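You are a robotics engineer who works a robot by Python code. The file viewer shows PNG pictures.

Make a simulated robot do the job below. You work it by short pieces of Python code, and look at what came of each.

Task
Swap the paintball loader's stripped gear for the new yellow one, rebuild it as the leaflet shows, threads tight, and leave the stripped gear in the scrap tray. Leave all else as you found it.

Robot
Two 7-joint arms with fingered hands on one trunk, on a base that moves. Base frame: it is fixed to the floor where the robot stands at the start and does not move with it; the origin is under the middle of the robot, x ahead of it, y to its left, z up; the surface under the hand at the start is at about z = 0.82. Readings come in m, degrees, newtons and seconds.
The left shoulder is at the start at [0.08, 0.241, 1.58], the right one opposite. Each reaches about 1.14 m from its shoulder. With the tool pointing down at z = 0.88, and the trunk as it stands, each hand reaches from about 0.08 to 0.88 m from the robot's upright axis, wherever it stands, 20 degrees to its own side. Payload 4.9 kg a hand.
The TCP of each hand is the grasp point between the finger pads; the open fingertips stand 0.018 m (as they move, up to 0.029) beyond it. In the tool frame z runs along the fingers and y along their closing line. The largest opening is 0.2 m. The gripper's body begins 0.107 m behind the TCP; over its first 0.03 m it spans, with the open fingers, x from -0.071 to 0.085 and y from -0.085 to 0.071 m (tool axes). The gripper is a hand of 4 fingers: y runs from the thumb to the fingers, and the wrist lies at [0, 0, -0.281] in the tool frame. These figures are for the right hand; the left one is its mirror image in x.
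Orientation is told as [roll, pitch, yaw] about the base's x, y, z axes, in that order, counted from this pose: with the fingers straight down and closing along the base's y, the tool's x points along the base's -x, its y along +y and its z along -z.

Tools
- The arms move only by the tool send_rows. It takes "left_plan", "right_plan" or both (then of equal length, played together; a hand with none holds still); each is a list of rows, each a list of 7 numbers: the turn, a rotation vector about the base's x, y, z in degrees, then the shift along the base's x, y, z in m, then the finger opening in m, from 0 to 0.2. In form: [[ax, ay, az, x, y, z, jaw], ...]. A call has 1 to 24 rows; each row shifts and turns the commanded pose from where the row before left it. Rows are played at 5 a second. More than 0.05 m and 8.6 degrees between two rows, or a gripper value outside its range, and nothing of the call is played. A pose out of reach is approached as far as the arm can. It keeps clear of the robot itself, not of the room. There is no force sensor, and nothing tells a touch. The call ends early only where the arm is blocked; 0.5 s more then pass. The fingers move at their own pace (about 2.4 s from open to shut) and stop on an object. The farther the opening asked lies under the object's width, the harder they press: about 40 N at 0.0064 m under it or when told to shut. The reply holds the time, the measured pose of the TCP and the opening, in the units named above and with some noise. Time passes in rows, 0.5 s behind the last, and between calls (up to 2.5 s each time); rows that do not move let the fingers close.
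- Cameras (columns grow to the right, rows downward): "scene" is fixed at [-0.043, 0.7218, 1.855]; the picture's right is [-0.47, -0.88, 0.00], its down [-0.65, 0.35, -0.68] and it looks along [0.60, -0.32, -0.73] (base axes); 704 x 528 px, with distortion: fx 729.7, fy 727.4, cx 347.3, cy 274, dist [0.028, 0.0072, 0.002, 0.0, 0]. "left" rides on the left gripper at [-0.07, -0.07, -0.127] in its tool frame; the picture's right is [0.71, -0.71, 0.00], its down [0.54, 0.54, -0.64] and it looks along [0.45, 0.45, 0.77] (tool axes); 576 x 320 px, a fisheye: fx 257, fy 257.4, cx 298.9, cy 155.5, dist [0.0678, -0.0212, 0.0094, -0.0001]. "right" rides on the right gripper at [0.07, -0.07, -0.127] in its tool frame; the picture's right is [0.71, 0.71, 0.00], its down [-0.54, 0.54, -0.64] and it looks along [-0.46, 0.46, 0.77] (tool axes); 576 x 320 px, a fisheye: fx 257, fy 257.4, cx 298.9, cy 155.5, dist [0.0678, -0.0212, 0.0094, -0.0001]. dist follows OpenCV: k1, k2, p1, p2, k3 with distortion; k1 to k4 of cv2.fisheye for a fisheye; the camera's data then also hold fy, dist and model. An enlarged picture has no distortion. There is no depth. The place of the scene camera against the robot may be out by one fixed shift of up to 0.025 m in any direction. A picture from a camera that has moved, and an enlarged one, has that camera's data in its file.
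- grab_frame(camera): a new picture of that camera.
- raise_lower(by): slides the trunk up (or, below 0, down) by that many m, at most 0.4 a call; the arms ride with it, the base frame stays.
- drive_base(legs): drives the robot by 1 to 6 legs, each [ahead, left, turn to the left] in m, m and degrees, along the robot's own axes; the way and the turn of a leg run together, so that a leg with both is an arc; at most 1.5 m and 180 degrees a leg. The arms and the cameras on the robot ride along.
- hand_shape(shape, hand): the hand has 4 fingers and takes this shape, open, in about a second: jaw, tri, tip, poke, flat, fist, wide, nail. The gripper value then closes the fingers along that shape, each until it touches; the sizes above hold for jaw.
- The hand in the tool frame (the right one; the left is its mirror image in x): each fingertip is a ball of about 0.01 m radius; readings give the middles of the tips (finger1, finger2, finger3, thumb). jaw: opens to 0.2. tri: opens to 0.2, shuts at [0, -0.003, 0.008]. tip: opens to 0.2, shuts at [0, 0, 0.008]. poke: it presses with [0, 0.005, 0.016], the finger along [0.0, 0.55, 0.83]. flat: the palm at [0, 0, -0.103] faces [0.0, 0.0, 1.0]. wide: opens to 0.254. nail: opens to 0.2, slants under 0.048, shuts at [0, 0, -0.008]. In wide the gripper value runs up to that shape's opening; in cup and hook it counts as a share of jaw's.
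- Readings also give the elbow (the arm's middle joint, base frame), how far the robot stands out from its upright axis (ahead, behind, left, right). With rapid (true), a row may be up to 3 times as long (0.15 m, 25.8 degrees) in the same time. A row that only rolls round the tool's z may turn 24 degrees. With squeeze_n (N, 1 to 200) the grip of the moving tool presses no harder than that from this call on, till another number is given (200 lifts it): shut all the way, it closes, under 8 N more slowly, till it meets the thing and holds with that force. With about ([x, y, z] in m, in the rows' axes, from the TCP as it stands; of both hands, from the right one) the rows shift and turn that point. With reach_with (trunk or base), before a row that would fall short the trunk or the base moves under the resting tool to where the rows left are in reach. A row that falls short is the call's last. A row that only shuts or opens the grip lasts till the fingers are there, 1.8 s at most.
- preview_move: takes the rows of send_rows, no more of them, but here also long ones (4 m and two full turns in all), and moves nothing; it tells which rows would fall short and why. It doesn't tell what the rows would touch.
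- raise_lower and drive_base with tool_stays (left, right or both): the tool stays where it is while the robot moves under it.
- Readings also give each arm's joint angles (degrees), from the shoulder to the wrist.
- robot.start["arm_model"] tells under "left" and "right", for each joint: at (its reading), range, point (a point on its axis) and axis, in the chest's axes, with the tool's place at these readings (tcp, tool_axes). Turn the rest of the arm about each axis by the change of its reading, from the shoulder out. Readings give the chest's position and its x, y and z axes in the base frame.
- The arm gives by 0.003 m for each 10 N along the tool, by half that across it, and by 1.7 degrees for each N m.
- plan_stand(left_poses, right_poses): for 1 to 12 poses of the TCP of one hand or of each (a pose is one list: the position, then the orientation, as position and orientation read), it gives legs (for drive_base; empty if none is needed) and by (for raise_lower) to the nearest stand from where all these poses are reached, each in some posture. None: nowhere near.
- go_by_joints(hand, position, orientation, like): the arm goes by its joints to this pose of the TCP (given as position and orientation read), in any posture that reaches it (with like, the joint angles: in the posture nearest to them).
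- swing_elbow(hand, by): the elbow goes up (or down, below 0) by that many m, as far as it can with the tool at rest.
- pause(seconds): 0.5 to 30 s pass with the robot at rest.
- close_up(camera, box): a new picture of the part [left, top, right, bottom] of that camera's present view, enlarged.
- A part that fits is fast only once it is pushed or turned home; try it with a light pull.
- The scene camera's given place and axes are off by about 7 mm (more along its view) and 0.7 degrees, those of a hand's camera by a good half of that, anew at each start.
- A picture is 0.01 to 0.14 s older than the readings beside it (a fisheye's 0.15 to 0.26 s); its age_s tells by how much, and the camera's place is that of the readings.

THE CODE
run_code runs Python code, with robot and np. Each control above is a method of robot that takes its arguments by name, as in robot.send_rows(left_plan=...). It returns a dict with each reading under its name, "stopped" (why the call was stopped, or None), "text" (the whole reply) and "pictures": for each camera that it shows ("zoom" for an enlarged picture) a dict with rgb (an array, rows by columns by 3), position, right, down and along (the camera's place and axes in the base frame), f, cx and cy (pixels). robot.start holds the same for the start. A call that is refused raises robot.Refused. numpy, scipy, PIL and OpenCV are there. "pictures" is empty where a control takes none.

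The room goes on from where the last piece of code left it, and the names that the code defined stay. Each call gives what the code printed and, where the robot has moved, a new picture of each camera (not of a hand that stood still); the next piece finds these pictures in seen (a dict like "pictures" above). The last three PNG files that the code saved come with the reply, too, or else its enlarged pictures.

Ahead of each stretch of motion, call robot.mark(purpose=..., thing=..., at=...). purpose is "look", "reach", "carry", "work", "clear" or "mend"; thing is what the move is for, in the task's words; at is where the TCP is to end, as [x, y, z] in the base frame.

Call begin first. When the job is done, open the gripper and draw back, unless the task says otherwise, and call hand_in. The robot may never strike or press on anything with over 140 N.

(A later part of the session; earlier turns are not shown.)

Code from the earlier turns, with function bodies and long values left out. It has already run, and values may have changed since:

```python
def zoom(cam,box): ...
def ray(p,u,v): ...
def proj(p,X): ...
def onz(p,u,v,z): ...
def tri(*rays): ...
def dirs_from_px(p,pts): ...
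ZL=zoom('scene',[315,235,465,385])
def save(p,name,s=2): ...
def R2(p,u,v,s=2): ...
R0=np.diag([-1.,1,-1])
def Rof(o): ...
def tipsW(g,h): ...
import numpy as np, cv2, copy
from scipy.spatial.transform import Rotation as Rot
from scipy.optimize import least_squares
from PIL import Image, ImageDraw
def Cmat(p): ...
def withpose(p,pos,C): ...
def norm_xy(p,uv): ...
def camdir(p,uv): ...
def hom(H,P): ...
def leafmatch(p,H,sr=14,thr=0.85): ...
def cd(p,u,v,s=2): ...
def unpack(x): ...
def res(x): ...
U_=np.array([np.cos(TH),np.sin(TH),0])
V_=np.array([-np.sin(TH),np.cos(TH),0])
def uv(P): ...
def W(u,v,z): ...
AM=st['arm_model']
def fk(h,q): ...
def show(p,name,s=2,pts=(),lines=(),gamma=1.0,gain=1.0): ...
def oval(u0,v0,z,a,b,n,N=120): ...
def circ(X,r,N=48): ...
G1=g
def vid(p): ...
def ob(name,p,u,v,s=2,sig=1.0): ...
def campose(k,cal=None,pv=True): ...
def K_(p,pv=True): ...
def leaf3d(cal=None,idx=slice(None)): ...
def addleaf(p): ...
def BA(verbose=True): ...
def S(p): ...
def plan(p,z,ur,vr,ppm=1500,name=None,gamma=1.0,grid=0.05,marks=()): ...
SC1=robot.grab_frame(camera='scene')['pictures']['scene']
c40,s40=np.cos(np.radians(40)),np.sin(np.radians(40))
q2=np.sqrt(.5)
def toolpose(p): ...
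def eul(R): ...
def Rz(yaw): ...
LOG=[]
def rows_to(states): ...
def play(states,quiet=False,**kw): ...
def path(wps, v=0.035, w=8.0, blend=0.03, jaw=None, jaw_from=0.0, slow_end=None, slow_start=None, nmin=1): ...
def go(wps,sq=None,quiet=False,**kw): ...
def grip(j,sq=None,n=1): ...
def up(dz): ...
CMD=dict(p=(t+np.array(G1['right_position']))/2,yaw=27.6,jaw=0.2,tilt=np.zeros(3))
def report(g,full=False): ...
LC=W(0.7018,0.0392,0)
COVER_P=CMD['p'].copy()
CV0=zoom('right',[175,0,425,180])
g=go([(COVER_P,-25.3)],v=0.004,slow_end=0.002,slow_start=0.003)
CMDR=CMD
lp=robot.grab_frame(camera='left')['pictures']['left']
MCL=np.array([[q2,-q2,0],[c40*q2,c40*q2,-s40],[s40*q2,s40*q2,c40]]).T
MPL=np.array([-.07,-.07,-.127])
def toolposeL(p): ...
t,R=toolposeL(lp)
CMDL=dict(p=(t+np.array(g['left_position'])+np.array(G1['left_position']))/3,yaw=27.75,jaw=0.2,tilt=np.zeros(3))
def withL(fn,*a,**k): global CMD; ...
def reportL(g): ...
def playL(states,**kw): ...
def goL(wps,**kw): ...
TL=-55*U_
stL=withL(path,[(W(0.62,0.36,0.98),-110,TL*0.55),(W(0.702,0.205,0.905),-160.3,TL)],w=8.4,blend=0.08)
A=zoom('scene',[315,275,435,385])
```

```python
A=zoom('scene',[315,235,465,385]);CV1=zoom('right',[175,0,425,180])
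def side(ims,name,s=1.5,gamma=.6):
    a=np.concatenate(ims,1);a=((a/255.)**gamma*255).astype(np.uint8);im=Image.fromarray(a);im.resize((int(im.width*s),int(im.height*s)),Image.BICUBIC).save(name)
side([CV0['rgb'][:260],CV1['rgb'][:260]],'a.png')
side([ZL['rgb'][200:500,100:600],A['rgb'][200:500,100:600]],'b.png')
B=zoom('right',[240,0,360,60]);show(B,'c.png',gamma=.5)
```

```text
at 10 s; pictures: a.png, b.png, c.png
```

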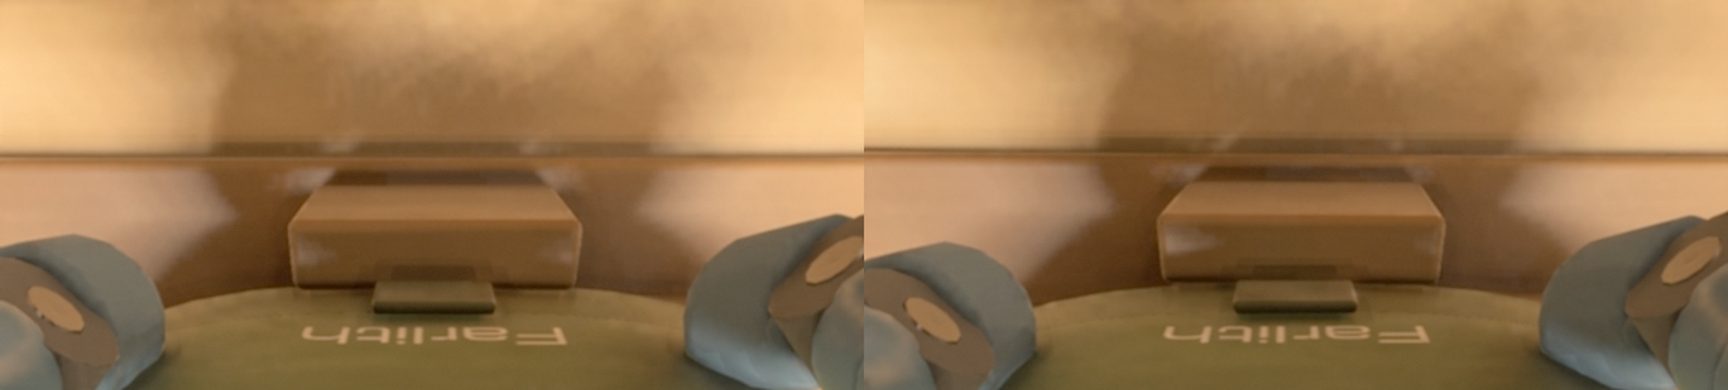

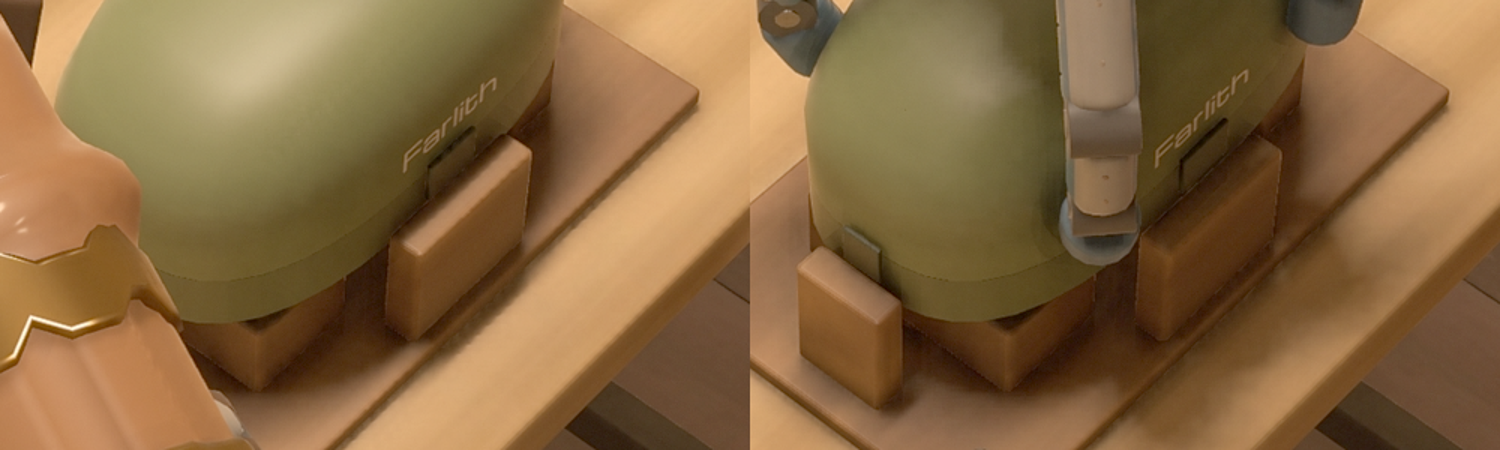

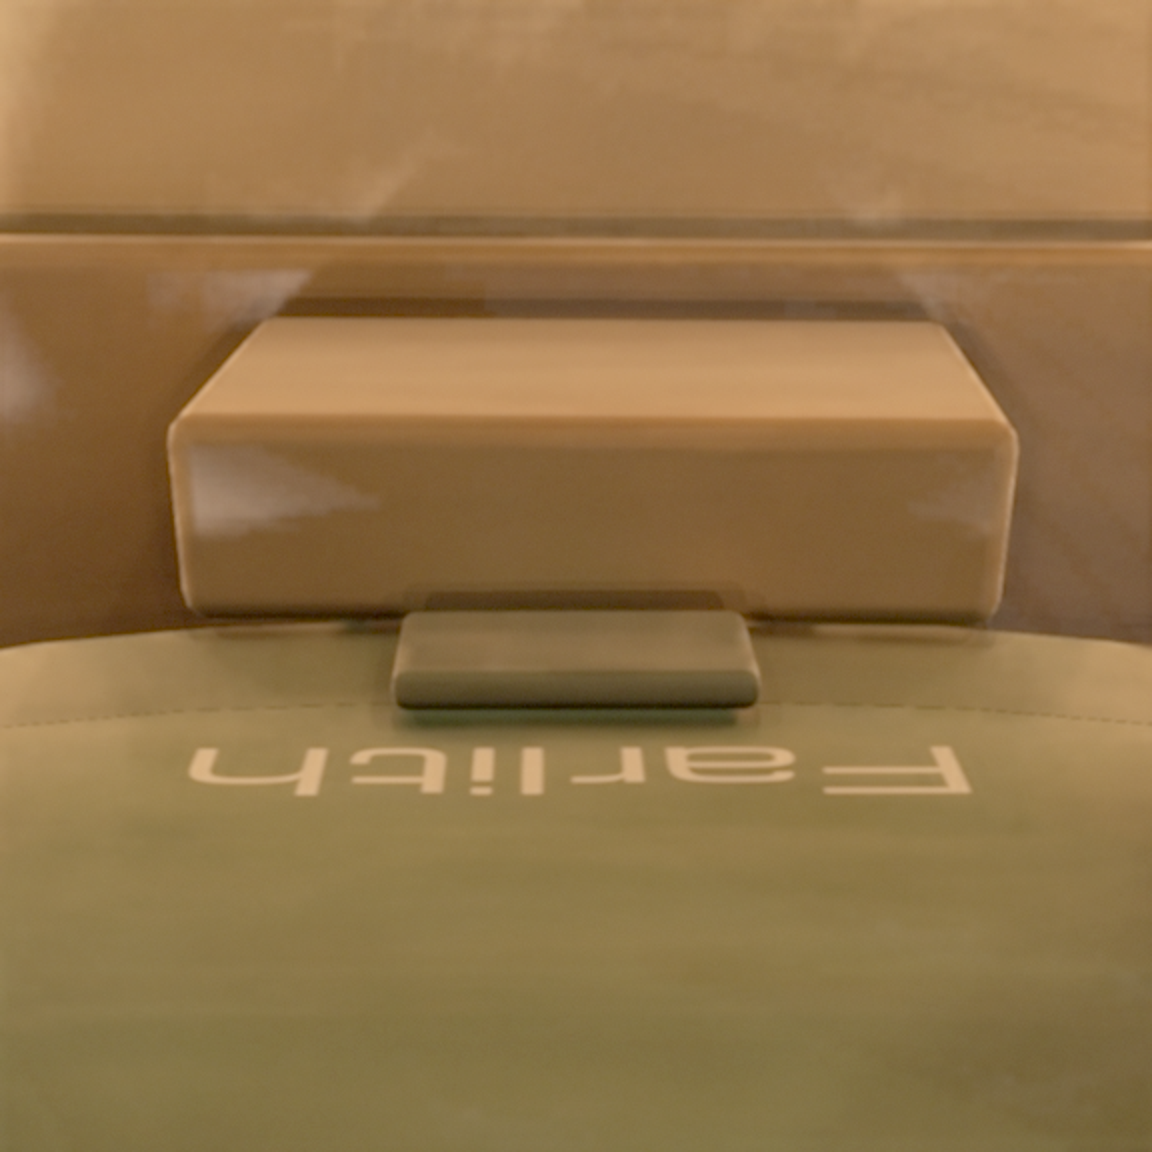

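```python
P=COVER_P+0.0013*V_-0.0003*U_
g=play([(COVER_P+[0,0,.004],-25.3,.13,np.zeros(3)),(P+[0,0,.005],-25.3,.13,np.zeros(3)),(P+[0,0,.003],-25.3,.13,np.zeros(3)),(P,-25.3,.13,np.zeros(3))])
A=zoom('scene',[315,235,465,385]);CV1=zoom('right',[175,0,425,180])
side([CV0['rgb'][:260],CV1['rgb'][:260]],'a.png')
side([ZL['rgb'][200:500,100:600],A['rgb'][200:500,100:600]],'b.png')
```

```text
t 11.0 stop None | cmd [0.6468 0.2746 0.915 ] yaw -25.3 | read-cmd [-1.6 -0.7  4.8] ori [-1.3, -1.4, -25.0] open 0.1378 | cam-cmd [ 0.  -0.3  3.7] [ -1.34  -1.42 -24.82]
   q [-52.8, 13.2, 40.5, 92.3, -10.5, -102.7, -26.6] tips [[0.0785, -0.0007, 0.0089], [-0.0016, 0.081, 0.0083], [-0.0795, 0.0006, 0.0082], [0.0005, -0.0783, 0.0078]]
at 11 s; pictures: scene, a.png, b.png
```

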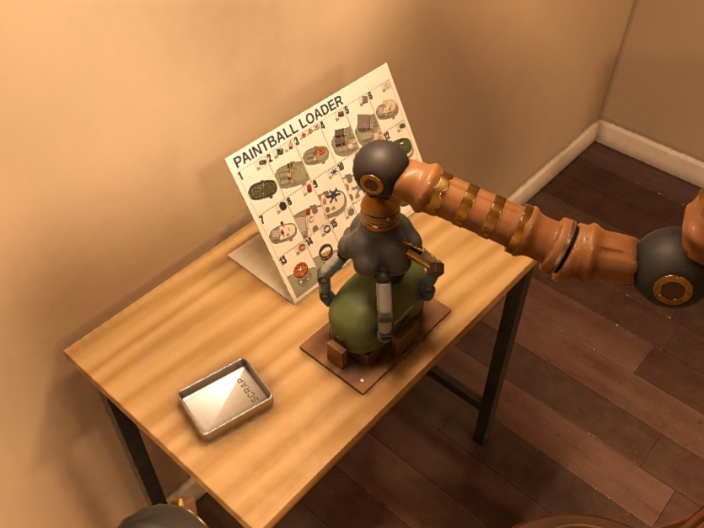

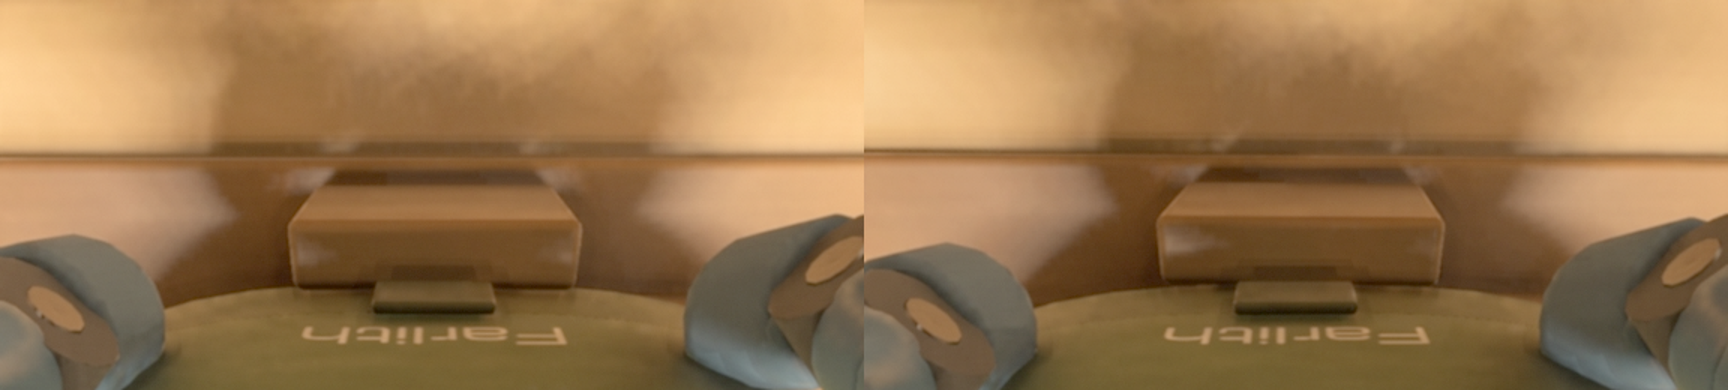

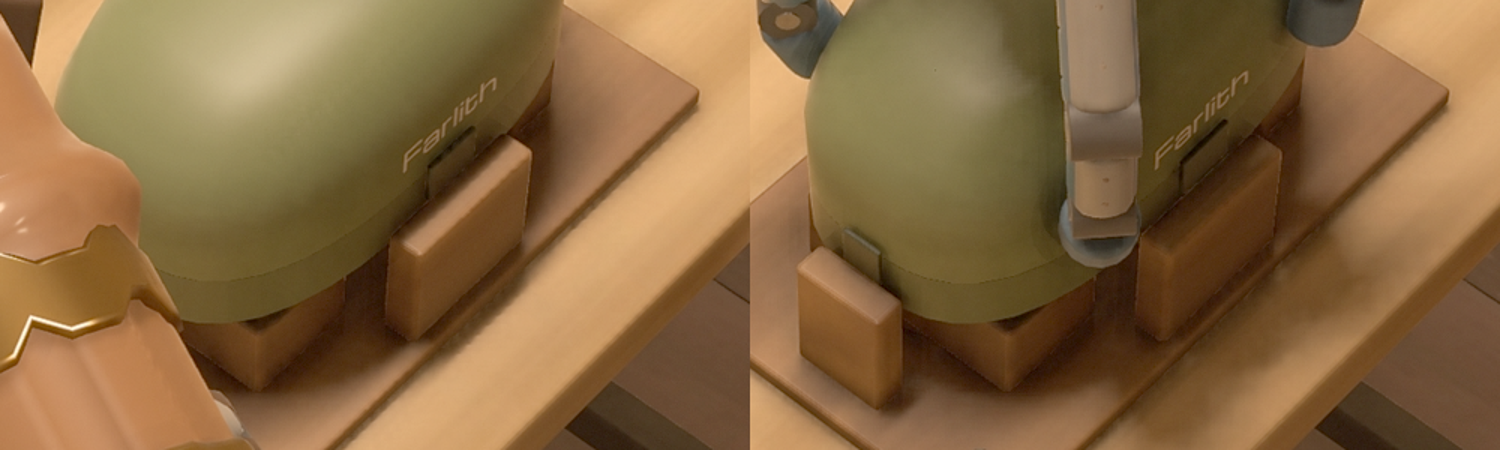

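```python
P=COVER_P+0.0013*V_-0.0006*U_
g=play([(P+[0,0,.005],-25.3,.13,np.zeros(3)),(P+[0,0,.009],-25.3,.13,np.zeros(3))])
A=zoom('scene',[315,235,465,385]);CV1=zoom('right',[175,0,425,180])
side([CV0['rgb'][:260],CV1['rgb'][:260]],'a.png')
def track(p0,p1,u,v,h=14,sr=14):
    g0=cv2.cvtColor(p0['rgb'],cv2.COLOR_RGB2GRAY).astype(np.float32);g1=cv2.cvtColor(p1['rgb'],cv2.COLOR_RGB2GRAY).astype(np.float32)
    hx,hy=(h,h) if np.isscalar(h) else h
    T=g0[v-hy:v+hy+1,u-hx:u+hx+1];Sx=g1[v-hy-sr:v+hy+1+sr,u-hx-sr:u+hx+1+sr]
    c=cv2.matchTemplate(Sx,T,cv2.TM_CCOEFF_NORMED);_,m,_,(a,b)=cv2.minMaxLoc(c)
    a=int(np.clip(a,1,2*sr-1));b=int(np.clip(b,1,2*sr-1));m=c[b,a]
    dx=.5*(c[b,a-1]-c[b,a+1])/(c[b,a-1]-2*m+c[b,a+1]);dy=.5*(c[b-1,a]-c[b+1,a])/(c[b-1,a]-2*m+c[b+1,a])
    return np.array([a+dx-sr,b+dy-sr]),float(m)
print('text scene',track(ZL,A,398,281,(30,30),20),'screw/corner',track(ZL,A,560,262,12,6))
print('text hand',track(CV0,CV1,290,224,(90,10),8))
X0=np.array(W(.6457,.039,.903))
for d in (U_,V_,np.array([0,0,1.])): print(proj(S(ZL),X0+d*.001)-proj(S(ZL),X0))
```

```text
t 11.8 stop None | cmd [0.6465 0.2745 0.924 ] yaw -25.3 | read-cmd [-1.3 -0.3 -2.8] ori [-0.2, -0.3, -25.0] open 0.1379 | cam-cmd [ 2.  -1.5 -1.4] [ -0.22  -0.3  -25.08]
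   q [-52.8, 12.7, 40.9, 93.6, -8.8, -103.0, -26.6] tips [[0.0785, -0.0007, 0.0089], [-0.0019, 0.0806, 0.0079], [-0.0795, 0.0006, 0.0082], [0.0005, -0.0783, 0.0078]]
text scene (array([ 2.2077, -7.5019], dtype=float32), 0.780200719833374) screw/corner (array([-0.0774,  0.0193], dtype=float32), 0.9971948862075806)
text hand (array([-0.3334,  0.356 ], dtype=float32), 0.9633854031562805)
[[-1.6176 -1.069 ]]
[[-1.3082  1.1893]]
[[ 0.1178 -1.3325]]
at 12 s; pictures: scene, right, a.png
```

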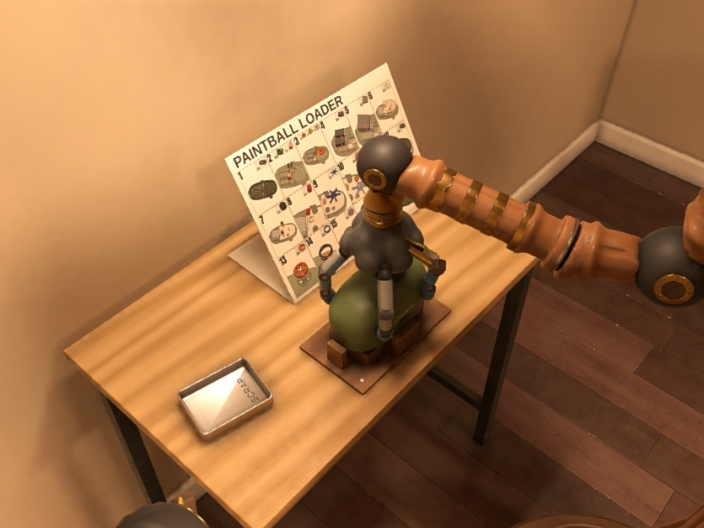

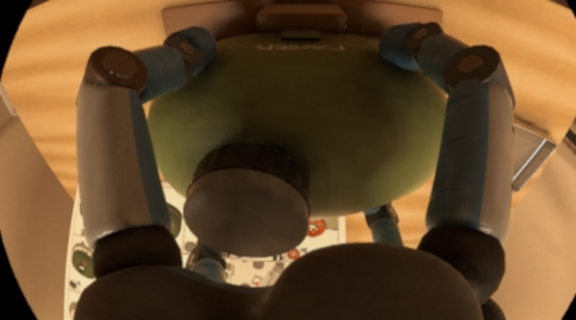

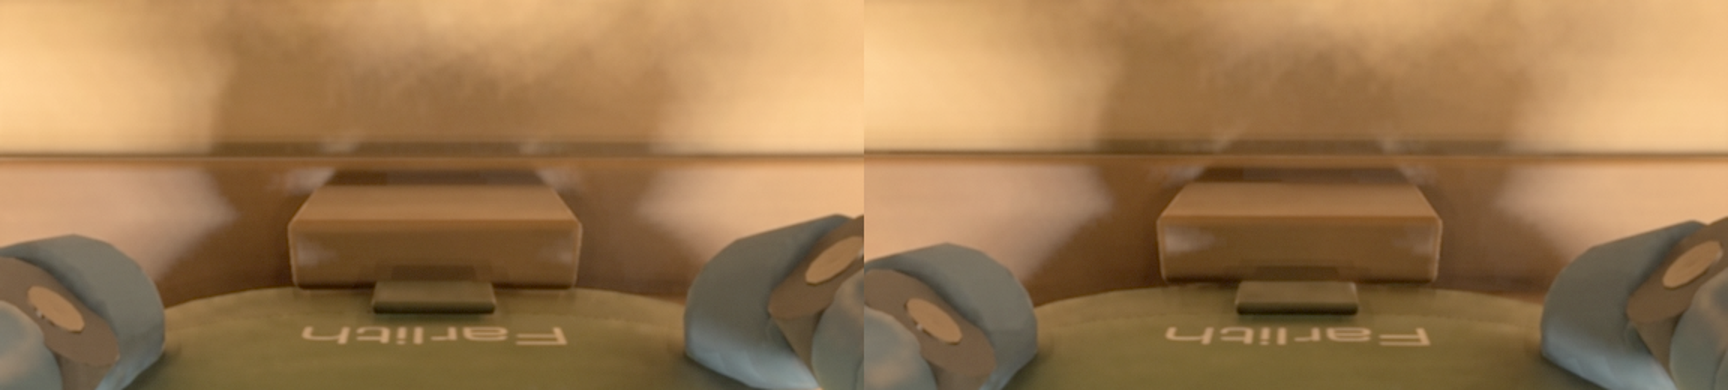

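```python
P=COVER_P+0.003*V_-0.0003*U_
P2=COVER_P+0.0018*V_-0.0003*U_
Z=np.zeros(3)
g=play([(P+[0,0,.009],-25.3,.13,Z),(P+[0,0,.008],-25.3,.13,Z),(P+[0,0,.005],-25.3,.13,Z),(P2+[0,0,.002],-25.3,.13,Z),(P2,-25.3,.13,Z)])
A=zoom('scene',[315,235,465,385]);CV1=zoom('right',[175,0,425,180])
side([CV0['rgb'][:260],CV1['rgb'][:260]],'a.png')
print('text scene',track(ZL,A,398,281,(30,30),20))
```

```text
t 13.0 stop None | cmd [0.6466 0.2751 0.915 ] yaw -25.3 | read-cmd [-0.6  0.2  0.1] ori [0.0, 0.0, -25.1] open 0.1375 | cam-cmd [1.6 0.6 1.9] [ -0.07  -0.   -25.06]
   q [-52.5, 12.8, 40.9, 92.5, -8.5, -102.1, -26.6] tips [[0.0785, -0.0007, 0.0089], [-0.0017, 0.0797, 0.0083], [-0.0795, 0.0006, 0.0082], [0.0005, -0.0783, 0.0078]]
text scene (array([-0.9761,  1.7564], dtype=float32), 0.8193073868751526)
at 13 s; pictures: scene, right, a.png
```

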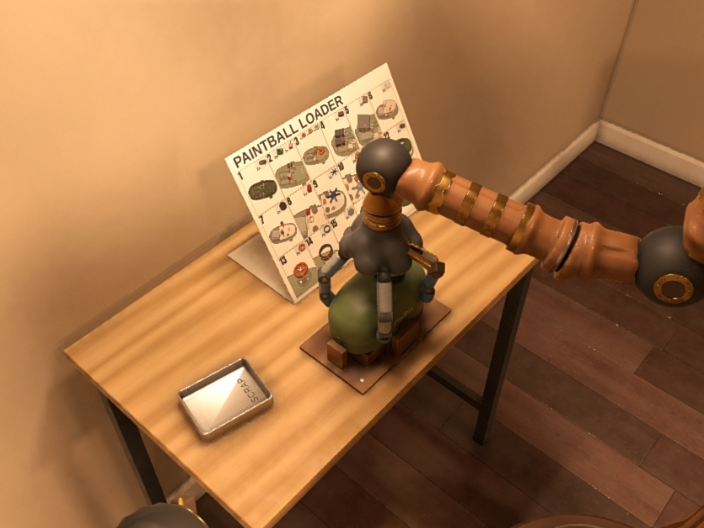

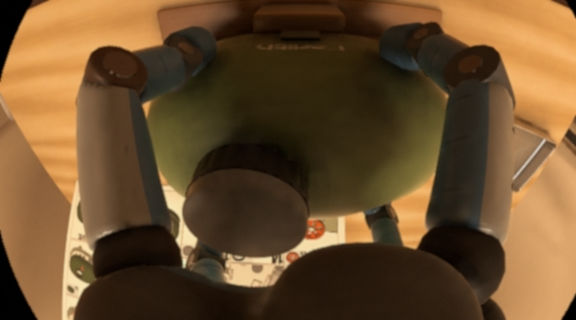

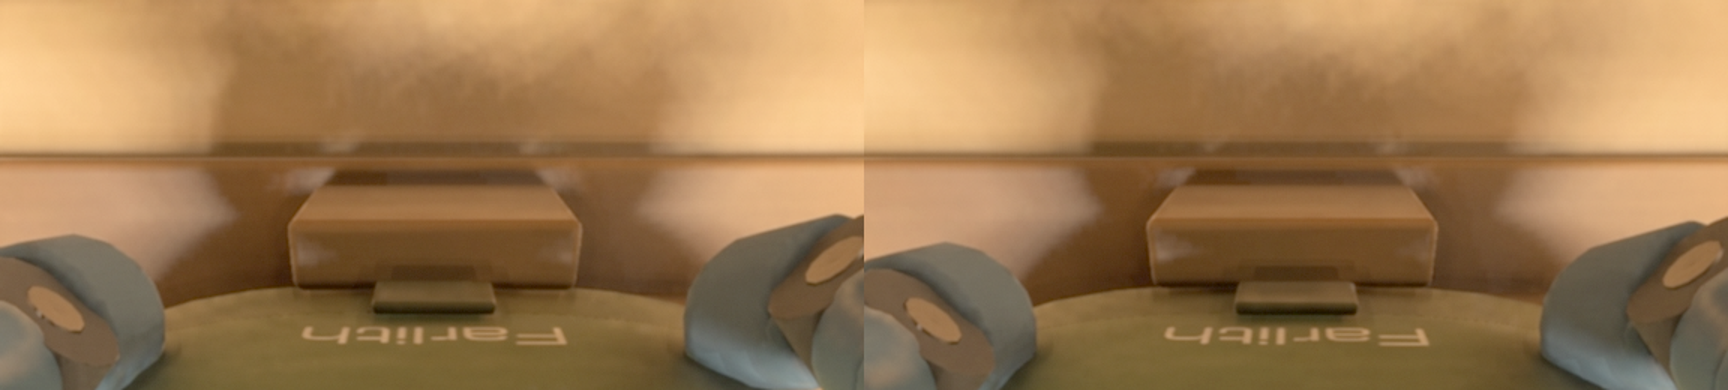

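```python
COVER_P=CMD['p'].copy()
CH=np.mean([l[1]['chest position'] for l in LOG],0);hd=np.mean([l[1]['robot x, y, heading'][2] for l in LOG]);RCH=Rz(hd);print(CH,hd)
def fkw(h,q):
    p,R,pts=fk(h,q);return CH+RCH@p,RCH@R,CH+pts@RCH.T
print(fkw('left',g['left_joint angles'])[0],g['left_position'],fkw('right',g['right_joint angles'])[0],g['right_position'])
def ik(h,P,R,q0,wq=0.0005):
    rg=np.array(AM[h]['range'])
    def f(q):
        p,Rq,_=fkw(h,q);return np.r_[(p-P)*100,Rot.from_matrix(Rq@R.T).as_rotvec()*30,(q-q0)*wq]
    s=least_squares(f,np.clip(q0,rg[:,0]+1,rg[:,1]-1),bounds=(rg[:,0],rg[:,1]));return s.x,np.linalg.norm(s.fun[:6])
def Rcmd(yaw,tilt): return Rot.from_rotvec(np.radians(tilt)).as_matrix()@Rz(yaw)@R0
Pp=W(0.702,0.155,0.892);Rp=Rcmd(-160.3,TL)
for q0 in ([-64,-40,82,119,42,-108,-90],[-40,-10,40,100,42,-90,-90],[-20,0,10,100,42,-90,-90],[0,10,-10,100,60,-90,-90],[-90,-40,82,100,42,-80,-90]):
    q,e=ik('left',Pp,Rp,np.array(q0,float));pts=fkw('left',q)[2]
    print(np.round(q),round(e,3),'elbow',uv(pts[3]),'px',np.round(proj(S(SC1),pts[[1,3,5]])).tolist())
print(proj(S(SC1),Pp))
```

```text
[0.0959 0.0697 1.5805] 27.6
[0.1945 0.7338 1.0497] [0.1921, 0.7369, 1.0454] [0.6468 0.2724 0.9186] [0.646, 0.2753, 0.9151]
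[ -36.   22.   60.   66.   30. -104. -115.] 0.0 elbow [0.3403 0.2228 1.1754] px [[923.0, 229.0], [531.0, 396.0], [213.0, 371.0]]
[ -24.   18.   39.   66.   40. -100. -110.] 0.0 elbow [0.3232 0.2582 1.1648] px [[923.0, 229.0], [525.0, 432.0], [213.0, 371.0]]
[  -9.   15.   16.   66.   49.  -96. -106.] 0.0 elbow [0.313  0.2891 1.1606] px [[923.0, 229.0], [517.0, 460.0], [213.0, 371.0]]
[   8.   15.   -7.   66.   56.  -92. -103.] 0.0 elbow [0.307  0.3173 1.16  ] px [[923.0, 229.0], [506.0, 482.0], [213.0, 371.0]]
[-107.  -19.   90.   82.   74.  -73.  -92.] 5.819 elbow [0.221  0.4155 1.1586] px [[923.0, 229.0], [527.0, 620.0], [253.0, 398.0]]
[[332.6061 342.5092]]
at 13 s; pictures: none, as the robot has not moved
```

```python
qa=np.array(g['left_joint angles']);Ppre=W(0.70,0.25,0.945)
for like in ([-15,15,25,70,45,-97,-107],[-45,10,60,75,35,-100,-110]):
    qb,e=ik('left',Ppre,Rp,np.array(like,float));print(np.round(qb),e)
    for t in np.linspace(0,1,9):
        p,R,pts=fkw('left',qa+(qb-qa)*t);print(uv(p),uv(R[:,2]),uv(pts[3]))
print(eul(Rp))
```

```text
[  -7.   18.   27.   71.   43. -110. -108.] 9.013238081984527e-06
[0.4305 0.6252 1.0497] [ 0.0034  0.0015 -1.    ] [0.0356 0.5365 1.2343]
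[0.4102 0.5663 0.9759] [-0.052  -0.1814 -0.982 ] [0.0364 0.4809 1.1989]
[0.4096 0.4958 0.9205] [-0.0756 -0.3521 -0.9329] [0.0515 0.4268 1.1707]
[0.4291 0.4228 0.8848] [-0.076  -0.4994 -0.8631] [0.0798 0.3779 1.1502]
[0.4666 0.3556 0.8684] [-0.063  -0.6176 -0.784 ] [0.1195 0.3376 1.1377]
[0.5178 0.3009 0.8695] [-0.0448 -0.7059 -0.7069] [0.1678 0.3085 1.1334]
[0.5774 0.2636 0.8851] [-0.027  -0.7665 -0.6417] [0.2214 0.2924 1.1372]
[0.6399 0.2462 0.9115] [-0.0121 -0.8031 -0.5958] [0.2769 0.2901 1.1489]
[0.7   0.25  0.945] [-0.     -0.8192 -0.5736] [0.3306 0.3017 1.168 ]
[ -24.   24.   56.   71.   28. -115. -116.] 3.392981861769632e-05
[0.4305 0.6252 1.0497] [ 0.0034  0.0015 -1.    ] [0.0356 0.5365 1.2343]
[0.4207 0.5851 0.9872] [-0.0351 -0.1429 -0.9891] [0.0464 0.4837 1.1974]
[0.4243 0.5333 0.9357] [-0.0541 -0.2854 -0.9569] [0.0682 0.4316 1.1685]
[0.4425 0.4747 0.8978] [-0.0572 -0.4185 -0.9064] [0.1005 0.3826 1.1481]
[0.4751 0.4147 0.8755] [-0.0495 -0.5365 -0.8425] [0.142  0.3392 1.1366]
[0.5204 0.3584 0.8696] [-0.036  -0.6361 -0.7708] [0.191  0.3034 1.1343]
[0.5754 0.3101 0.88  ] [-0.0213 -0.7158 -0.698 ] [0.2453 0.2769 1.1411]
[0.6366 0.2733 0.9057] [-0.0087 -0.7763 -0.6303] [0.3023 0.2606 1.157 ]
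[0.7   0.25  0.945] [-0.     -0.8192 -0.5736] [0.3596 0.2552 1.1815]
[  55.    -0.  -160.3]
at 13 s; pictures: none, as the robot has not moved
```

```python
for (P_,yw,f_) in [(W(0.56,0.36,0.95),-130,.75),(W(0.60,0.32,0.94),-140,.85),(W(0.52,0.40,0.95),-110,.6)]:
    Rv=Rcmd(yw,TL*f_);qb,e=ik('left',P_,Rv,np.array([-25,0,40,90,40,-105,-70.]))
    print(np.round(qb),round(e,4),np.round([fkw('left',qa+(qb-qa)*t)[0][2] for t in np.linspace(0,1,9)],3))
```

```text
[  78.    6.  -57.   95.   45. -115.  -76.] 0.0007 [1.05  0.959 0.908 0.894 0.904 0.926 0.948 0.957 0.95 ]
[   7.    7.   16.   88.   42. -115.  -89.] 0.0003 [1.05  0.984 0.936 0.906 0.891 0.89  0.9   0.918 0.94 ]
[ -65.   -9.   87.  102.   41. -115.  -57.] 0.0002 [1.05  1.032 1.016 1.001 0.987 0.975 0.964 0.956 0.95 ]
at 13 s; pictures: none, as the robot has not moved
```

```python
P_=W(0.63,0.32,0.93);yw=-145;tl=TL*0.9;Rv=Rcmd(yw,tl)
qb,e=ik('left',P_,Rv,np.array([-35,5,50,80,40,-108,-90.]));print(np.round(qb),e,[np.round(uv(fkw('left',qa+(qb-qa)*t)[0]),3).tolist() for t in np.linspace(0,1,9)])
robot.mark(purpose='reach',thing='lower shell of the paintball loader, to hold it down',at=list(W(0.702,0.152,0.892)))
g=robot.hand_shape(shape='poke',hand='left');print(g['left_fingertips'],g['left_opening'])
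try:
    g=robot.go_by_joints(hand='left',position=[float(x) for x in P_],orientation=[float(x) for x in eul(Rv)],like=[float(x) for x in qb])
    CMDL.update(p=P_,yaw=yw,tilt=tl);reportL(g)
except robot.Refused as ex: print('refused',ex)
```

```text
[  -4.   12.   30.   80.   38. -115.  -98.] 0.00017065908336470393 [[0.43, 0.625, 1.05], [0.404, 0.576, 0.984], [0.395, 0.517, 0.934], [0.405, 0.456, 0.9], [0.432, 0.4, 0.881], [0.473, 0.355, 0.877], [0.523, 0.325, 0.886], [0.577, 0.313, 0.904], [0.63, 0.32, 0.93]]
[[-0.0326, -0.0002, -0.0343], [-0.0002, 0.031, -0.0361], [0.0331, -0.0006, -0.0351], [-0.0003, 0.0019, 0.0071]] 0.0
L t 21.1 stop None cmd uv [0.63 0.32 0.93] | read-cmd(uv) [-1.1 -0.1  0.1] cam-cmd [ 0.9 -0.7 -0.6] rot err [-0.02  0.26 -0.25]
   q [-5.4, 11.8, 31.4, 80.7, 38.3, -115.7, -97.5] tips [[-0.0338, -0.0001, -0.0376], [0.0002, 0.0331, -0.0382], [0.0339, 0.0001, -0.0392], [0.0003, -0.0003, 0.0085]] elbow [0.2799 0.309  1.1498]
at 21 s; pictures: scene, left
```

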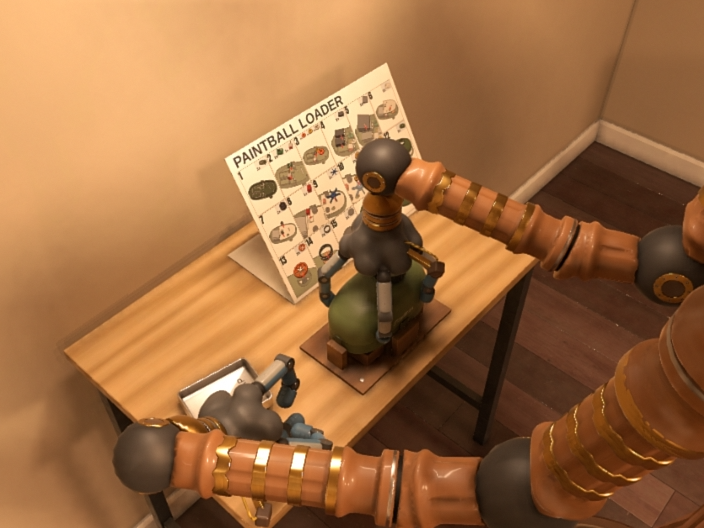

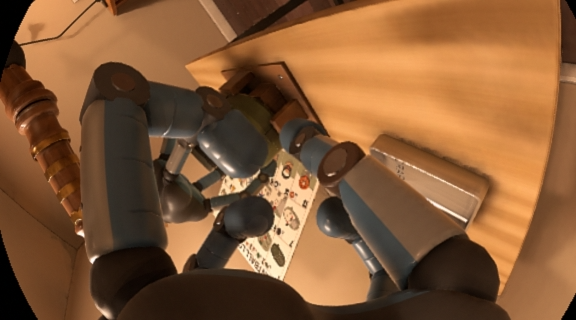

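```python
A=zoom('scene',[305,320,375,372]);TAB0=A
def onplane(p,u,v,n,c,s=2):
    o,d=R2(p,u,v,s);return o+d*(c-o@n)/(d@n)
L=[np.array([W(u,0.1425,z) for u in np.linspace(.692,.712,9)]) for z in (.893,.877)]+[np.array([W(u,0.141,.872) for u in np.linspace(.682,.722,15)]),oval(.7018,.040,.887,.1,.055,2.5,300)]
show(S(A),'a.png',lines=L,gamma=.6)
```

```text
at 21 s; pictures: a.png
```

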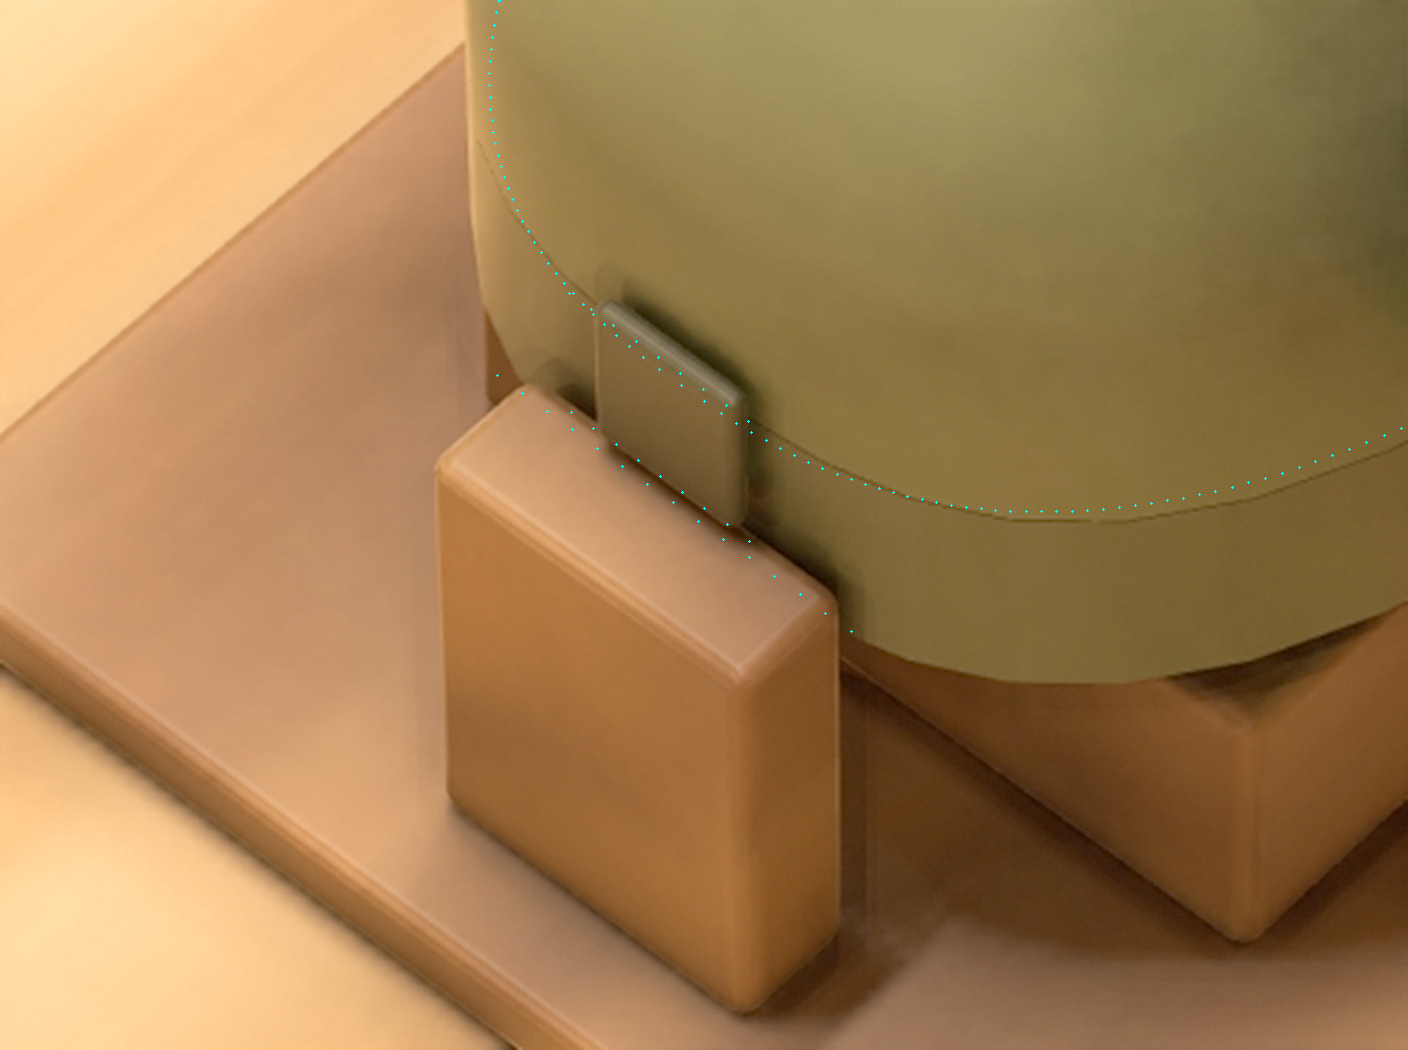

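```python
stL=withL(path,[(W(0.695,0.215,0.905),-160.3,TL),(W(0.702,0.166,0.895),-160.3,TL)],slow_end=0.005)
print(len(stL),robot.preview_move(left_plan=withL(rows_to,stL))['text'])
g=playL(stL)
A=zoom('scene',[290,300,390,375]);save(A,'a.png')
B=zoom('left',[240,70,360,190]);show(B,'b.png',gamma=.6)
```

```text
8 every row is in reach
left fingertips at the last pose, as now bent (base frame): [[0.562, 0.411, 0.917], [0.601, 0.404, 0.945], [0.626, 0.434, 0.917], [0.607, 0.387, 0.89]]
L t 23.2 stop None cmd uv [0.702 0.166 0.895] | read-cmd(uv) [ 1.2 -1.6  0.3] cam-cmd [ 1.7 -1.5 -0. ] rot err [ 0.02 -0.03  0.11]
   q [-14.4, 15.6, 25.4, 67.5, 45.6, -98.8, -106.9] tips [[-0.0338, -0.0001, -0.0376], [0.0002, 0.0331, -0.0382], [0.0339, 0.0001, -0.0392], [0.0003, -0.0003, 0.0085]] elbow [0.3098 0.2793 1.1592]
at 23 s; pictures: scene, left, a.png, b.png
```

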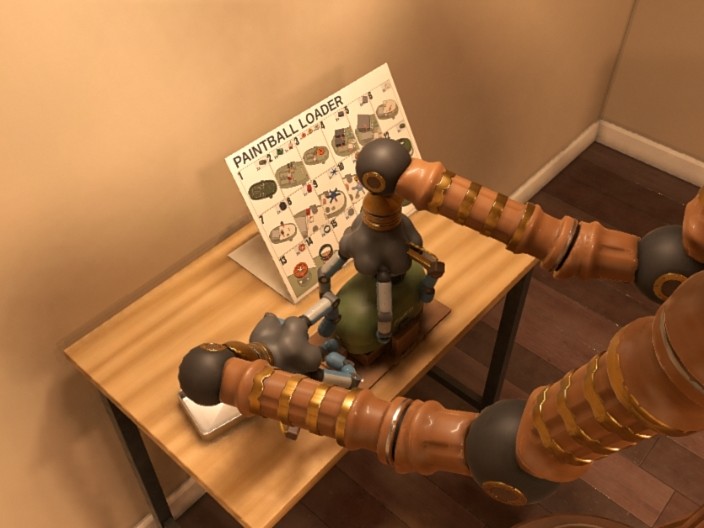

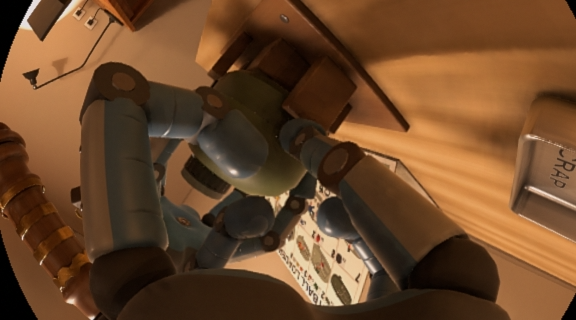

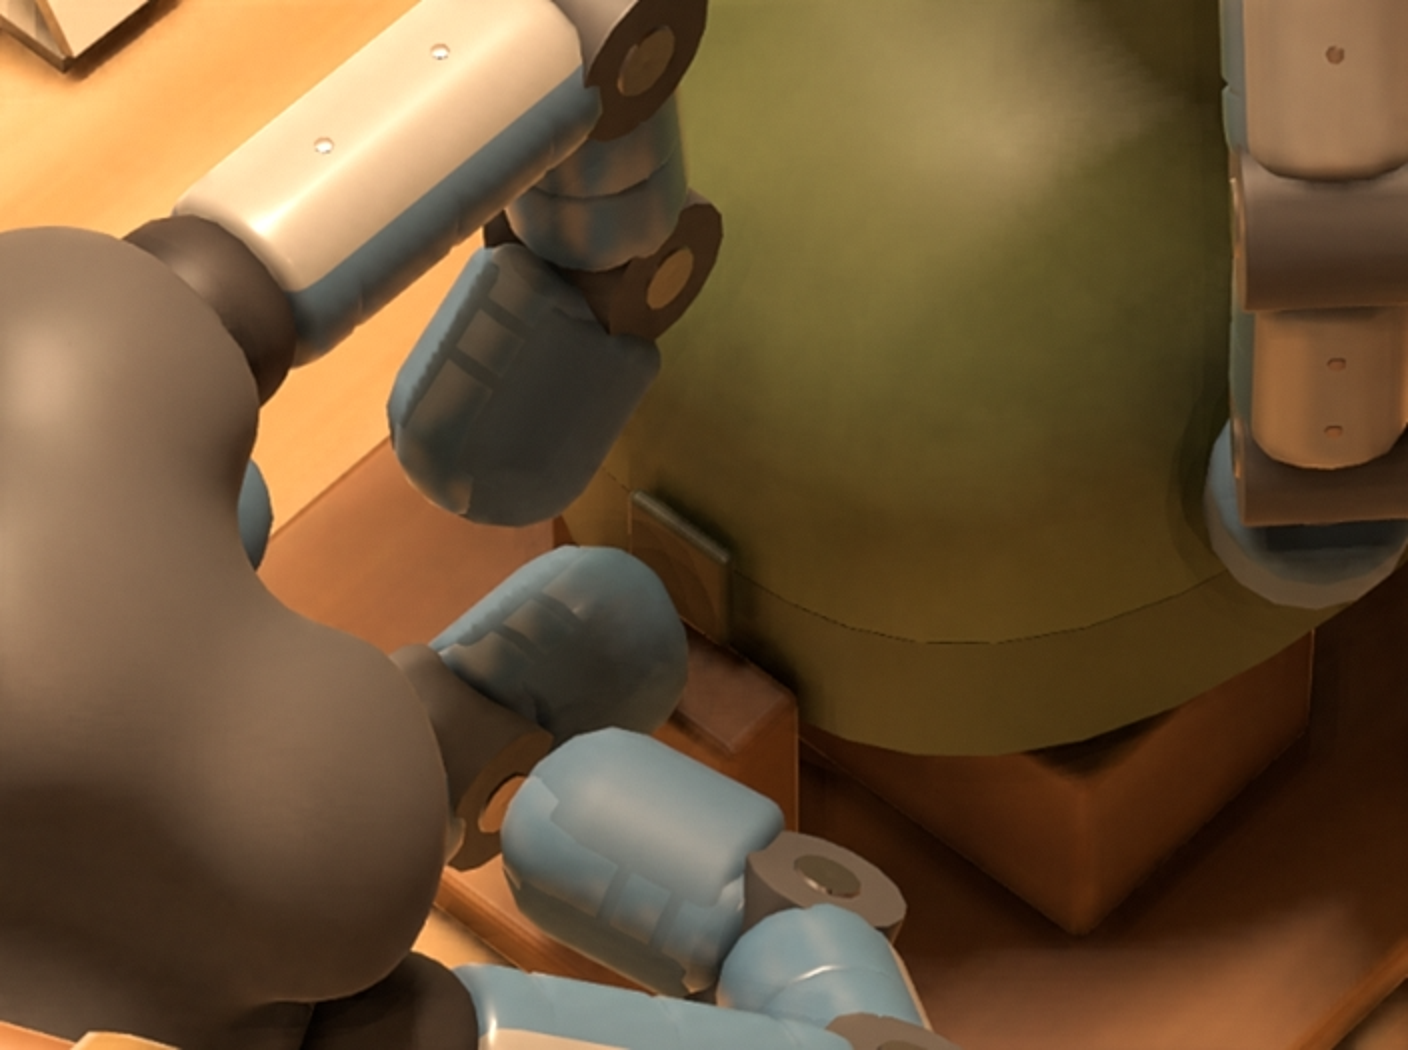

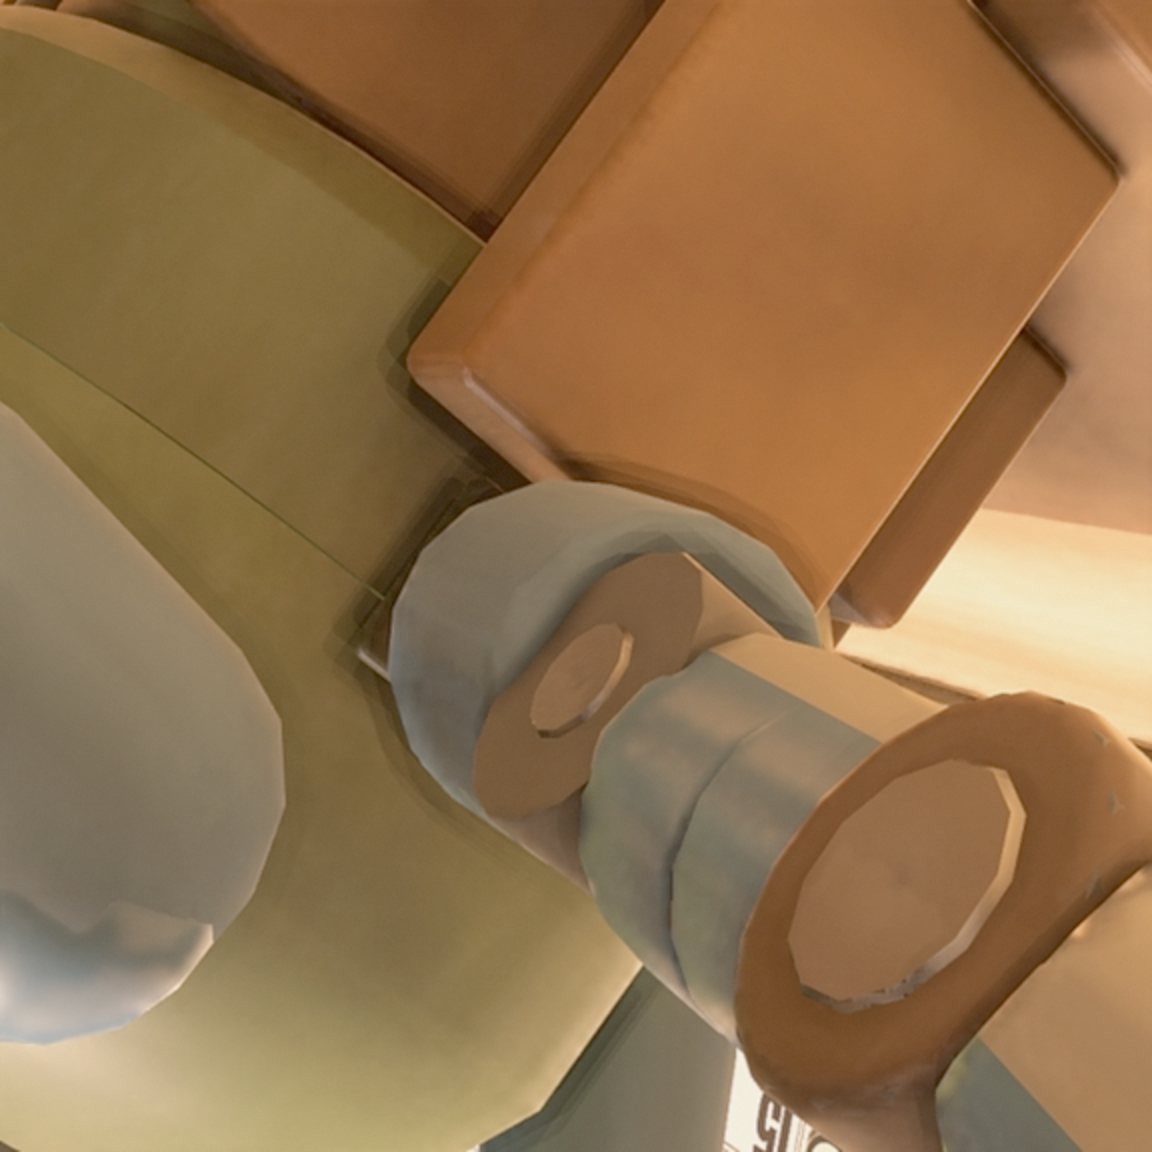

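```python
robot.mark(purpose='work',thing='lower shell of the paintball loader, held down',at=list(W(0.701,0.151,0.894)))
g=goL([(W(0.701,0.151,0.894),-160.3,TL)],v=0.005,slow_end=0.003,slow_start=0.005)
A=zoom('scene',[290,300,390,375])
tp=tipsW(g,'left')[3];print(uv(tp))
def sph(p,X,r):
    d=np.array(X)-p['position'];d/=np.linalg.norm(d);a=np.cross(d,[0,0,1.]);a/=np.linalg.norm(a);b=np.cross(d,a);t=np.linspace(0,2*np.pi,40)
    return X+r*(np.outer(np.cos(t),a)+np.outer(np.sin(t),b))
show(S(A),'a.png',lines=[sph(S(A),tp,.01)])
B=zoom('left',[240,70,360,190]);show(B,'b.png',gamma=.6,lines=[sph(B,tp,.01)])
report(g)
```

```text
L t 24.5 stop None cmd uv [0.701 0.151 0.894] | read-cmd(uv) [1.  5.9 0.1] cam-cmd [1.7 6.5 1.9] rot err [0.37 0.04 0.41]
   q [-15.4, 15.0, 25.0, 68.4, 46.1, -97.9, -105.8] tips [[-0.0338, -0.0001, -0.0376], [0.0002, 0.0331, -0.0382], [0.0339, 0.0001, -0.0392], [0.0003, -0.0003, 0.0085]] elbow [0.3081 0.2794 1.1526]
[0.7023 0.1501 0.8889]
t 24.5 stop None | cmd [0.6466 0.2751 0.915 ] yaw -25.3 | read-cmd [ 0.4 -1.4  0.8] ori [-0.3, 0.0, -25.3] open 0.1388 | cam-cmd [ 1.1 -2.4  0.7] [ -0.33  -0.03 -25.21]
   q [-52.6, 12.6, 40.9, 92.8, -8.5, -102.3, -26.5] tips [[0.0785, -0.0007, 0.0089], [-0.0004, 0.0808, 0.0076], [-0.0798, 0.0002, 0.0083], [0.0002, -0.0803, 0.0084]]
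at 25 s; pictures: scene, left, a.png, b.png
```

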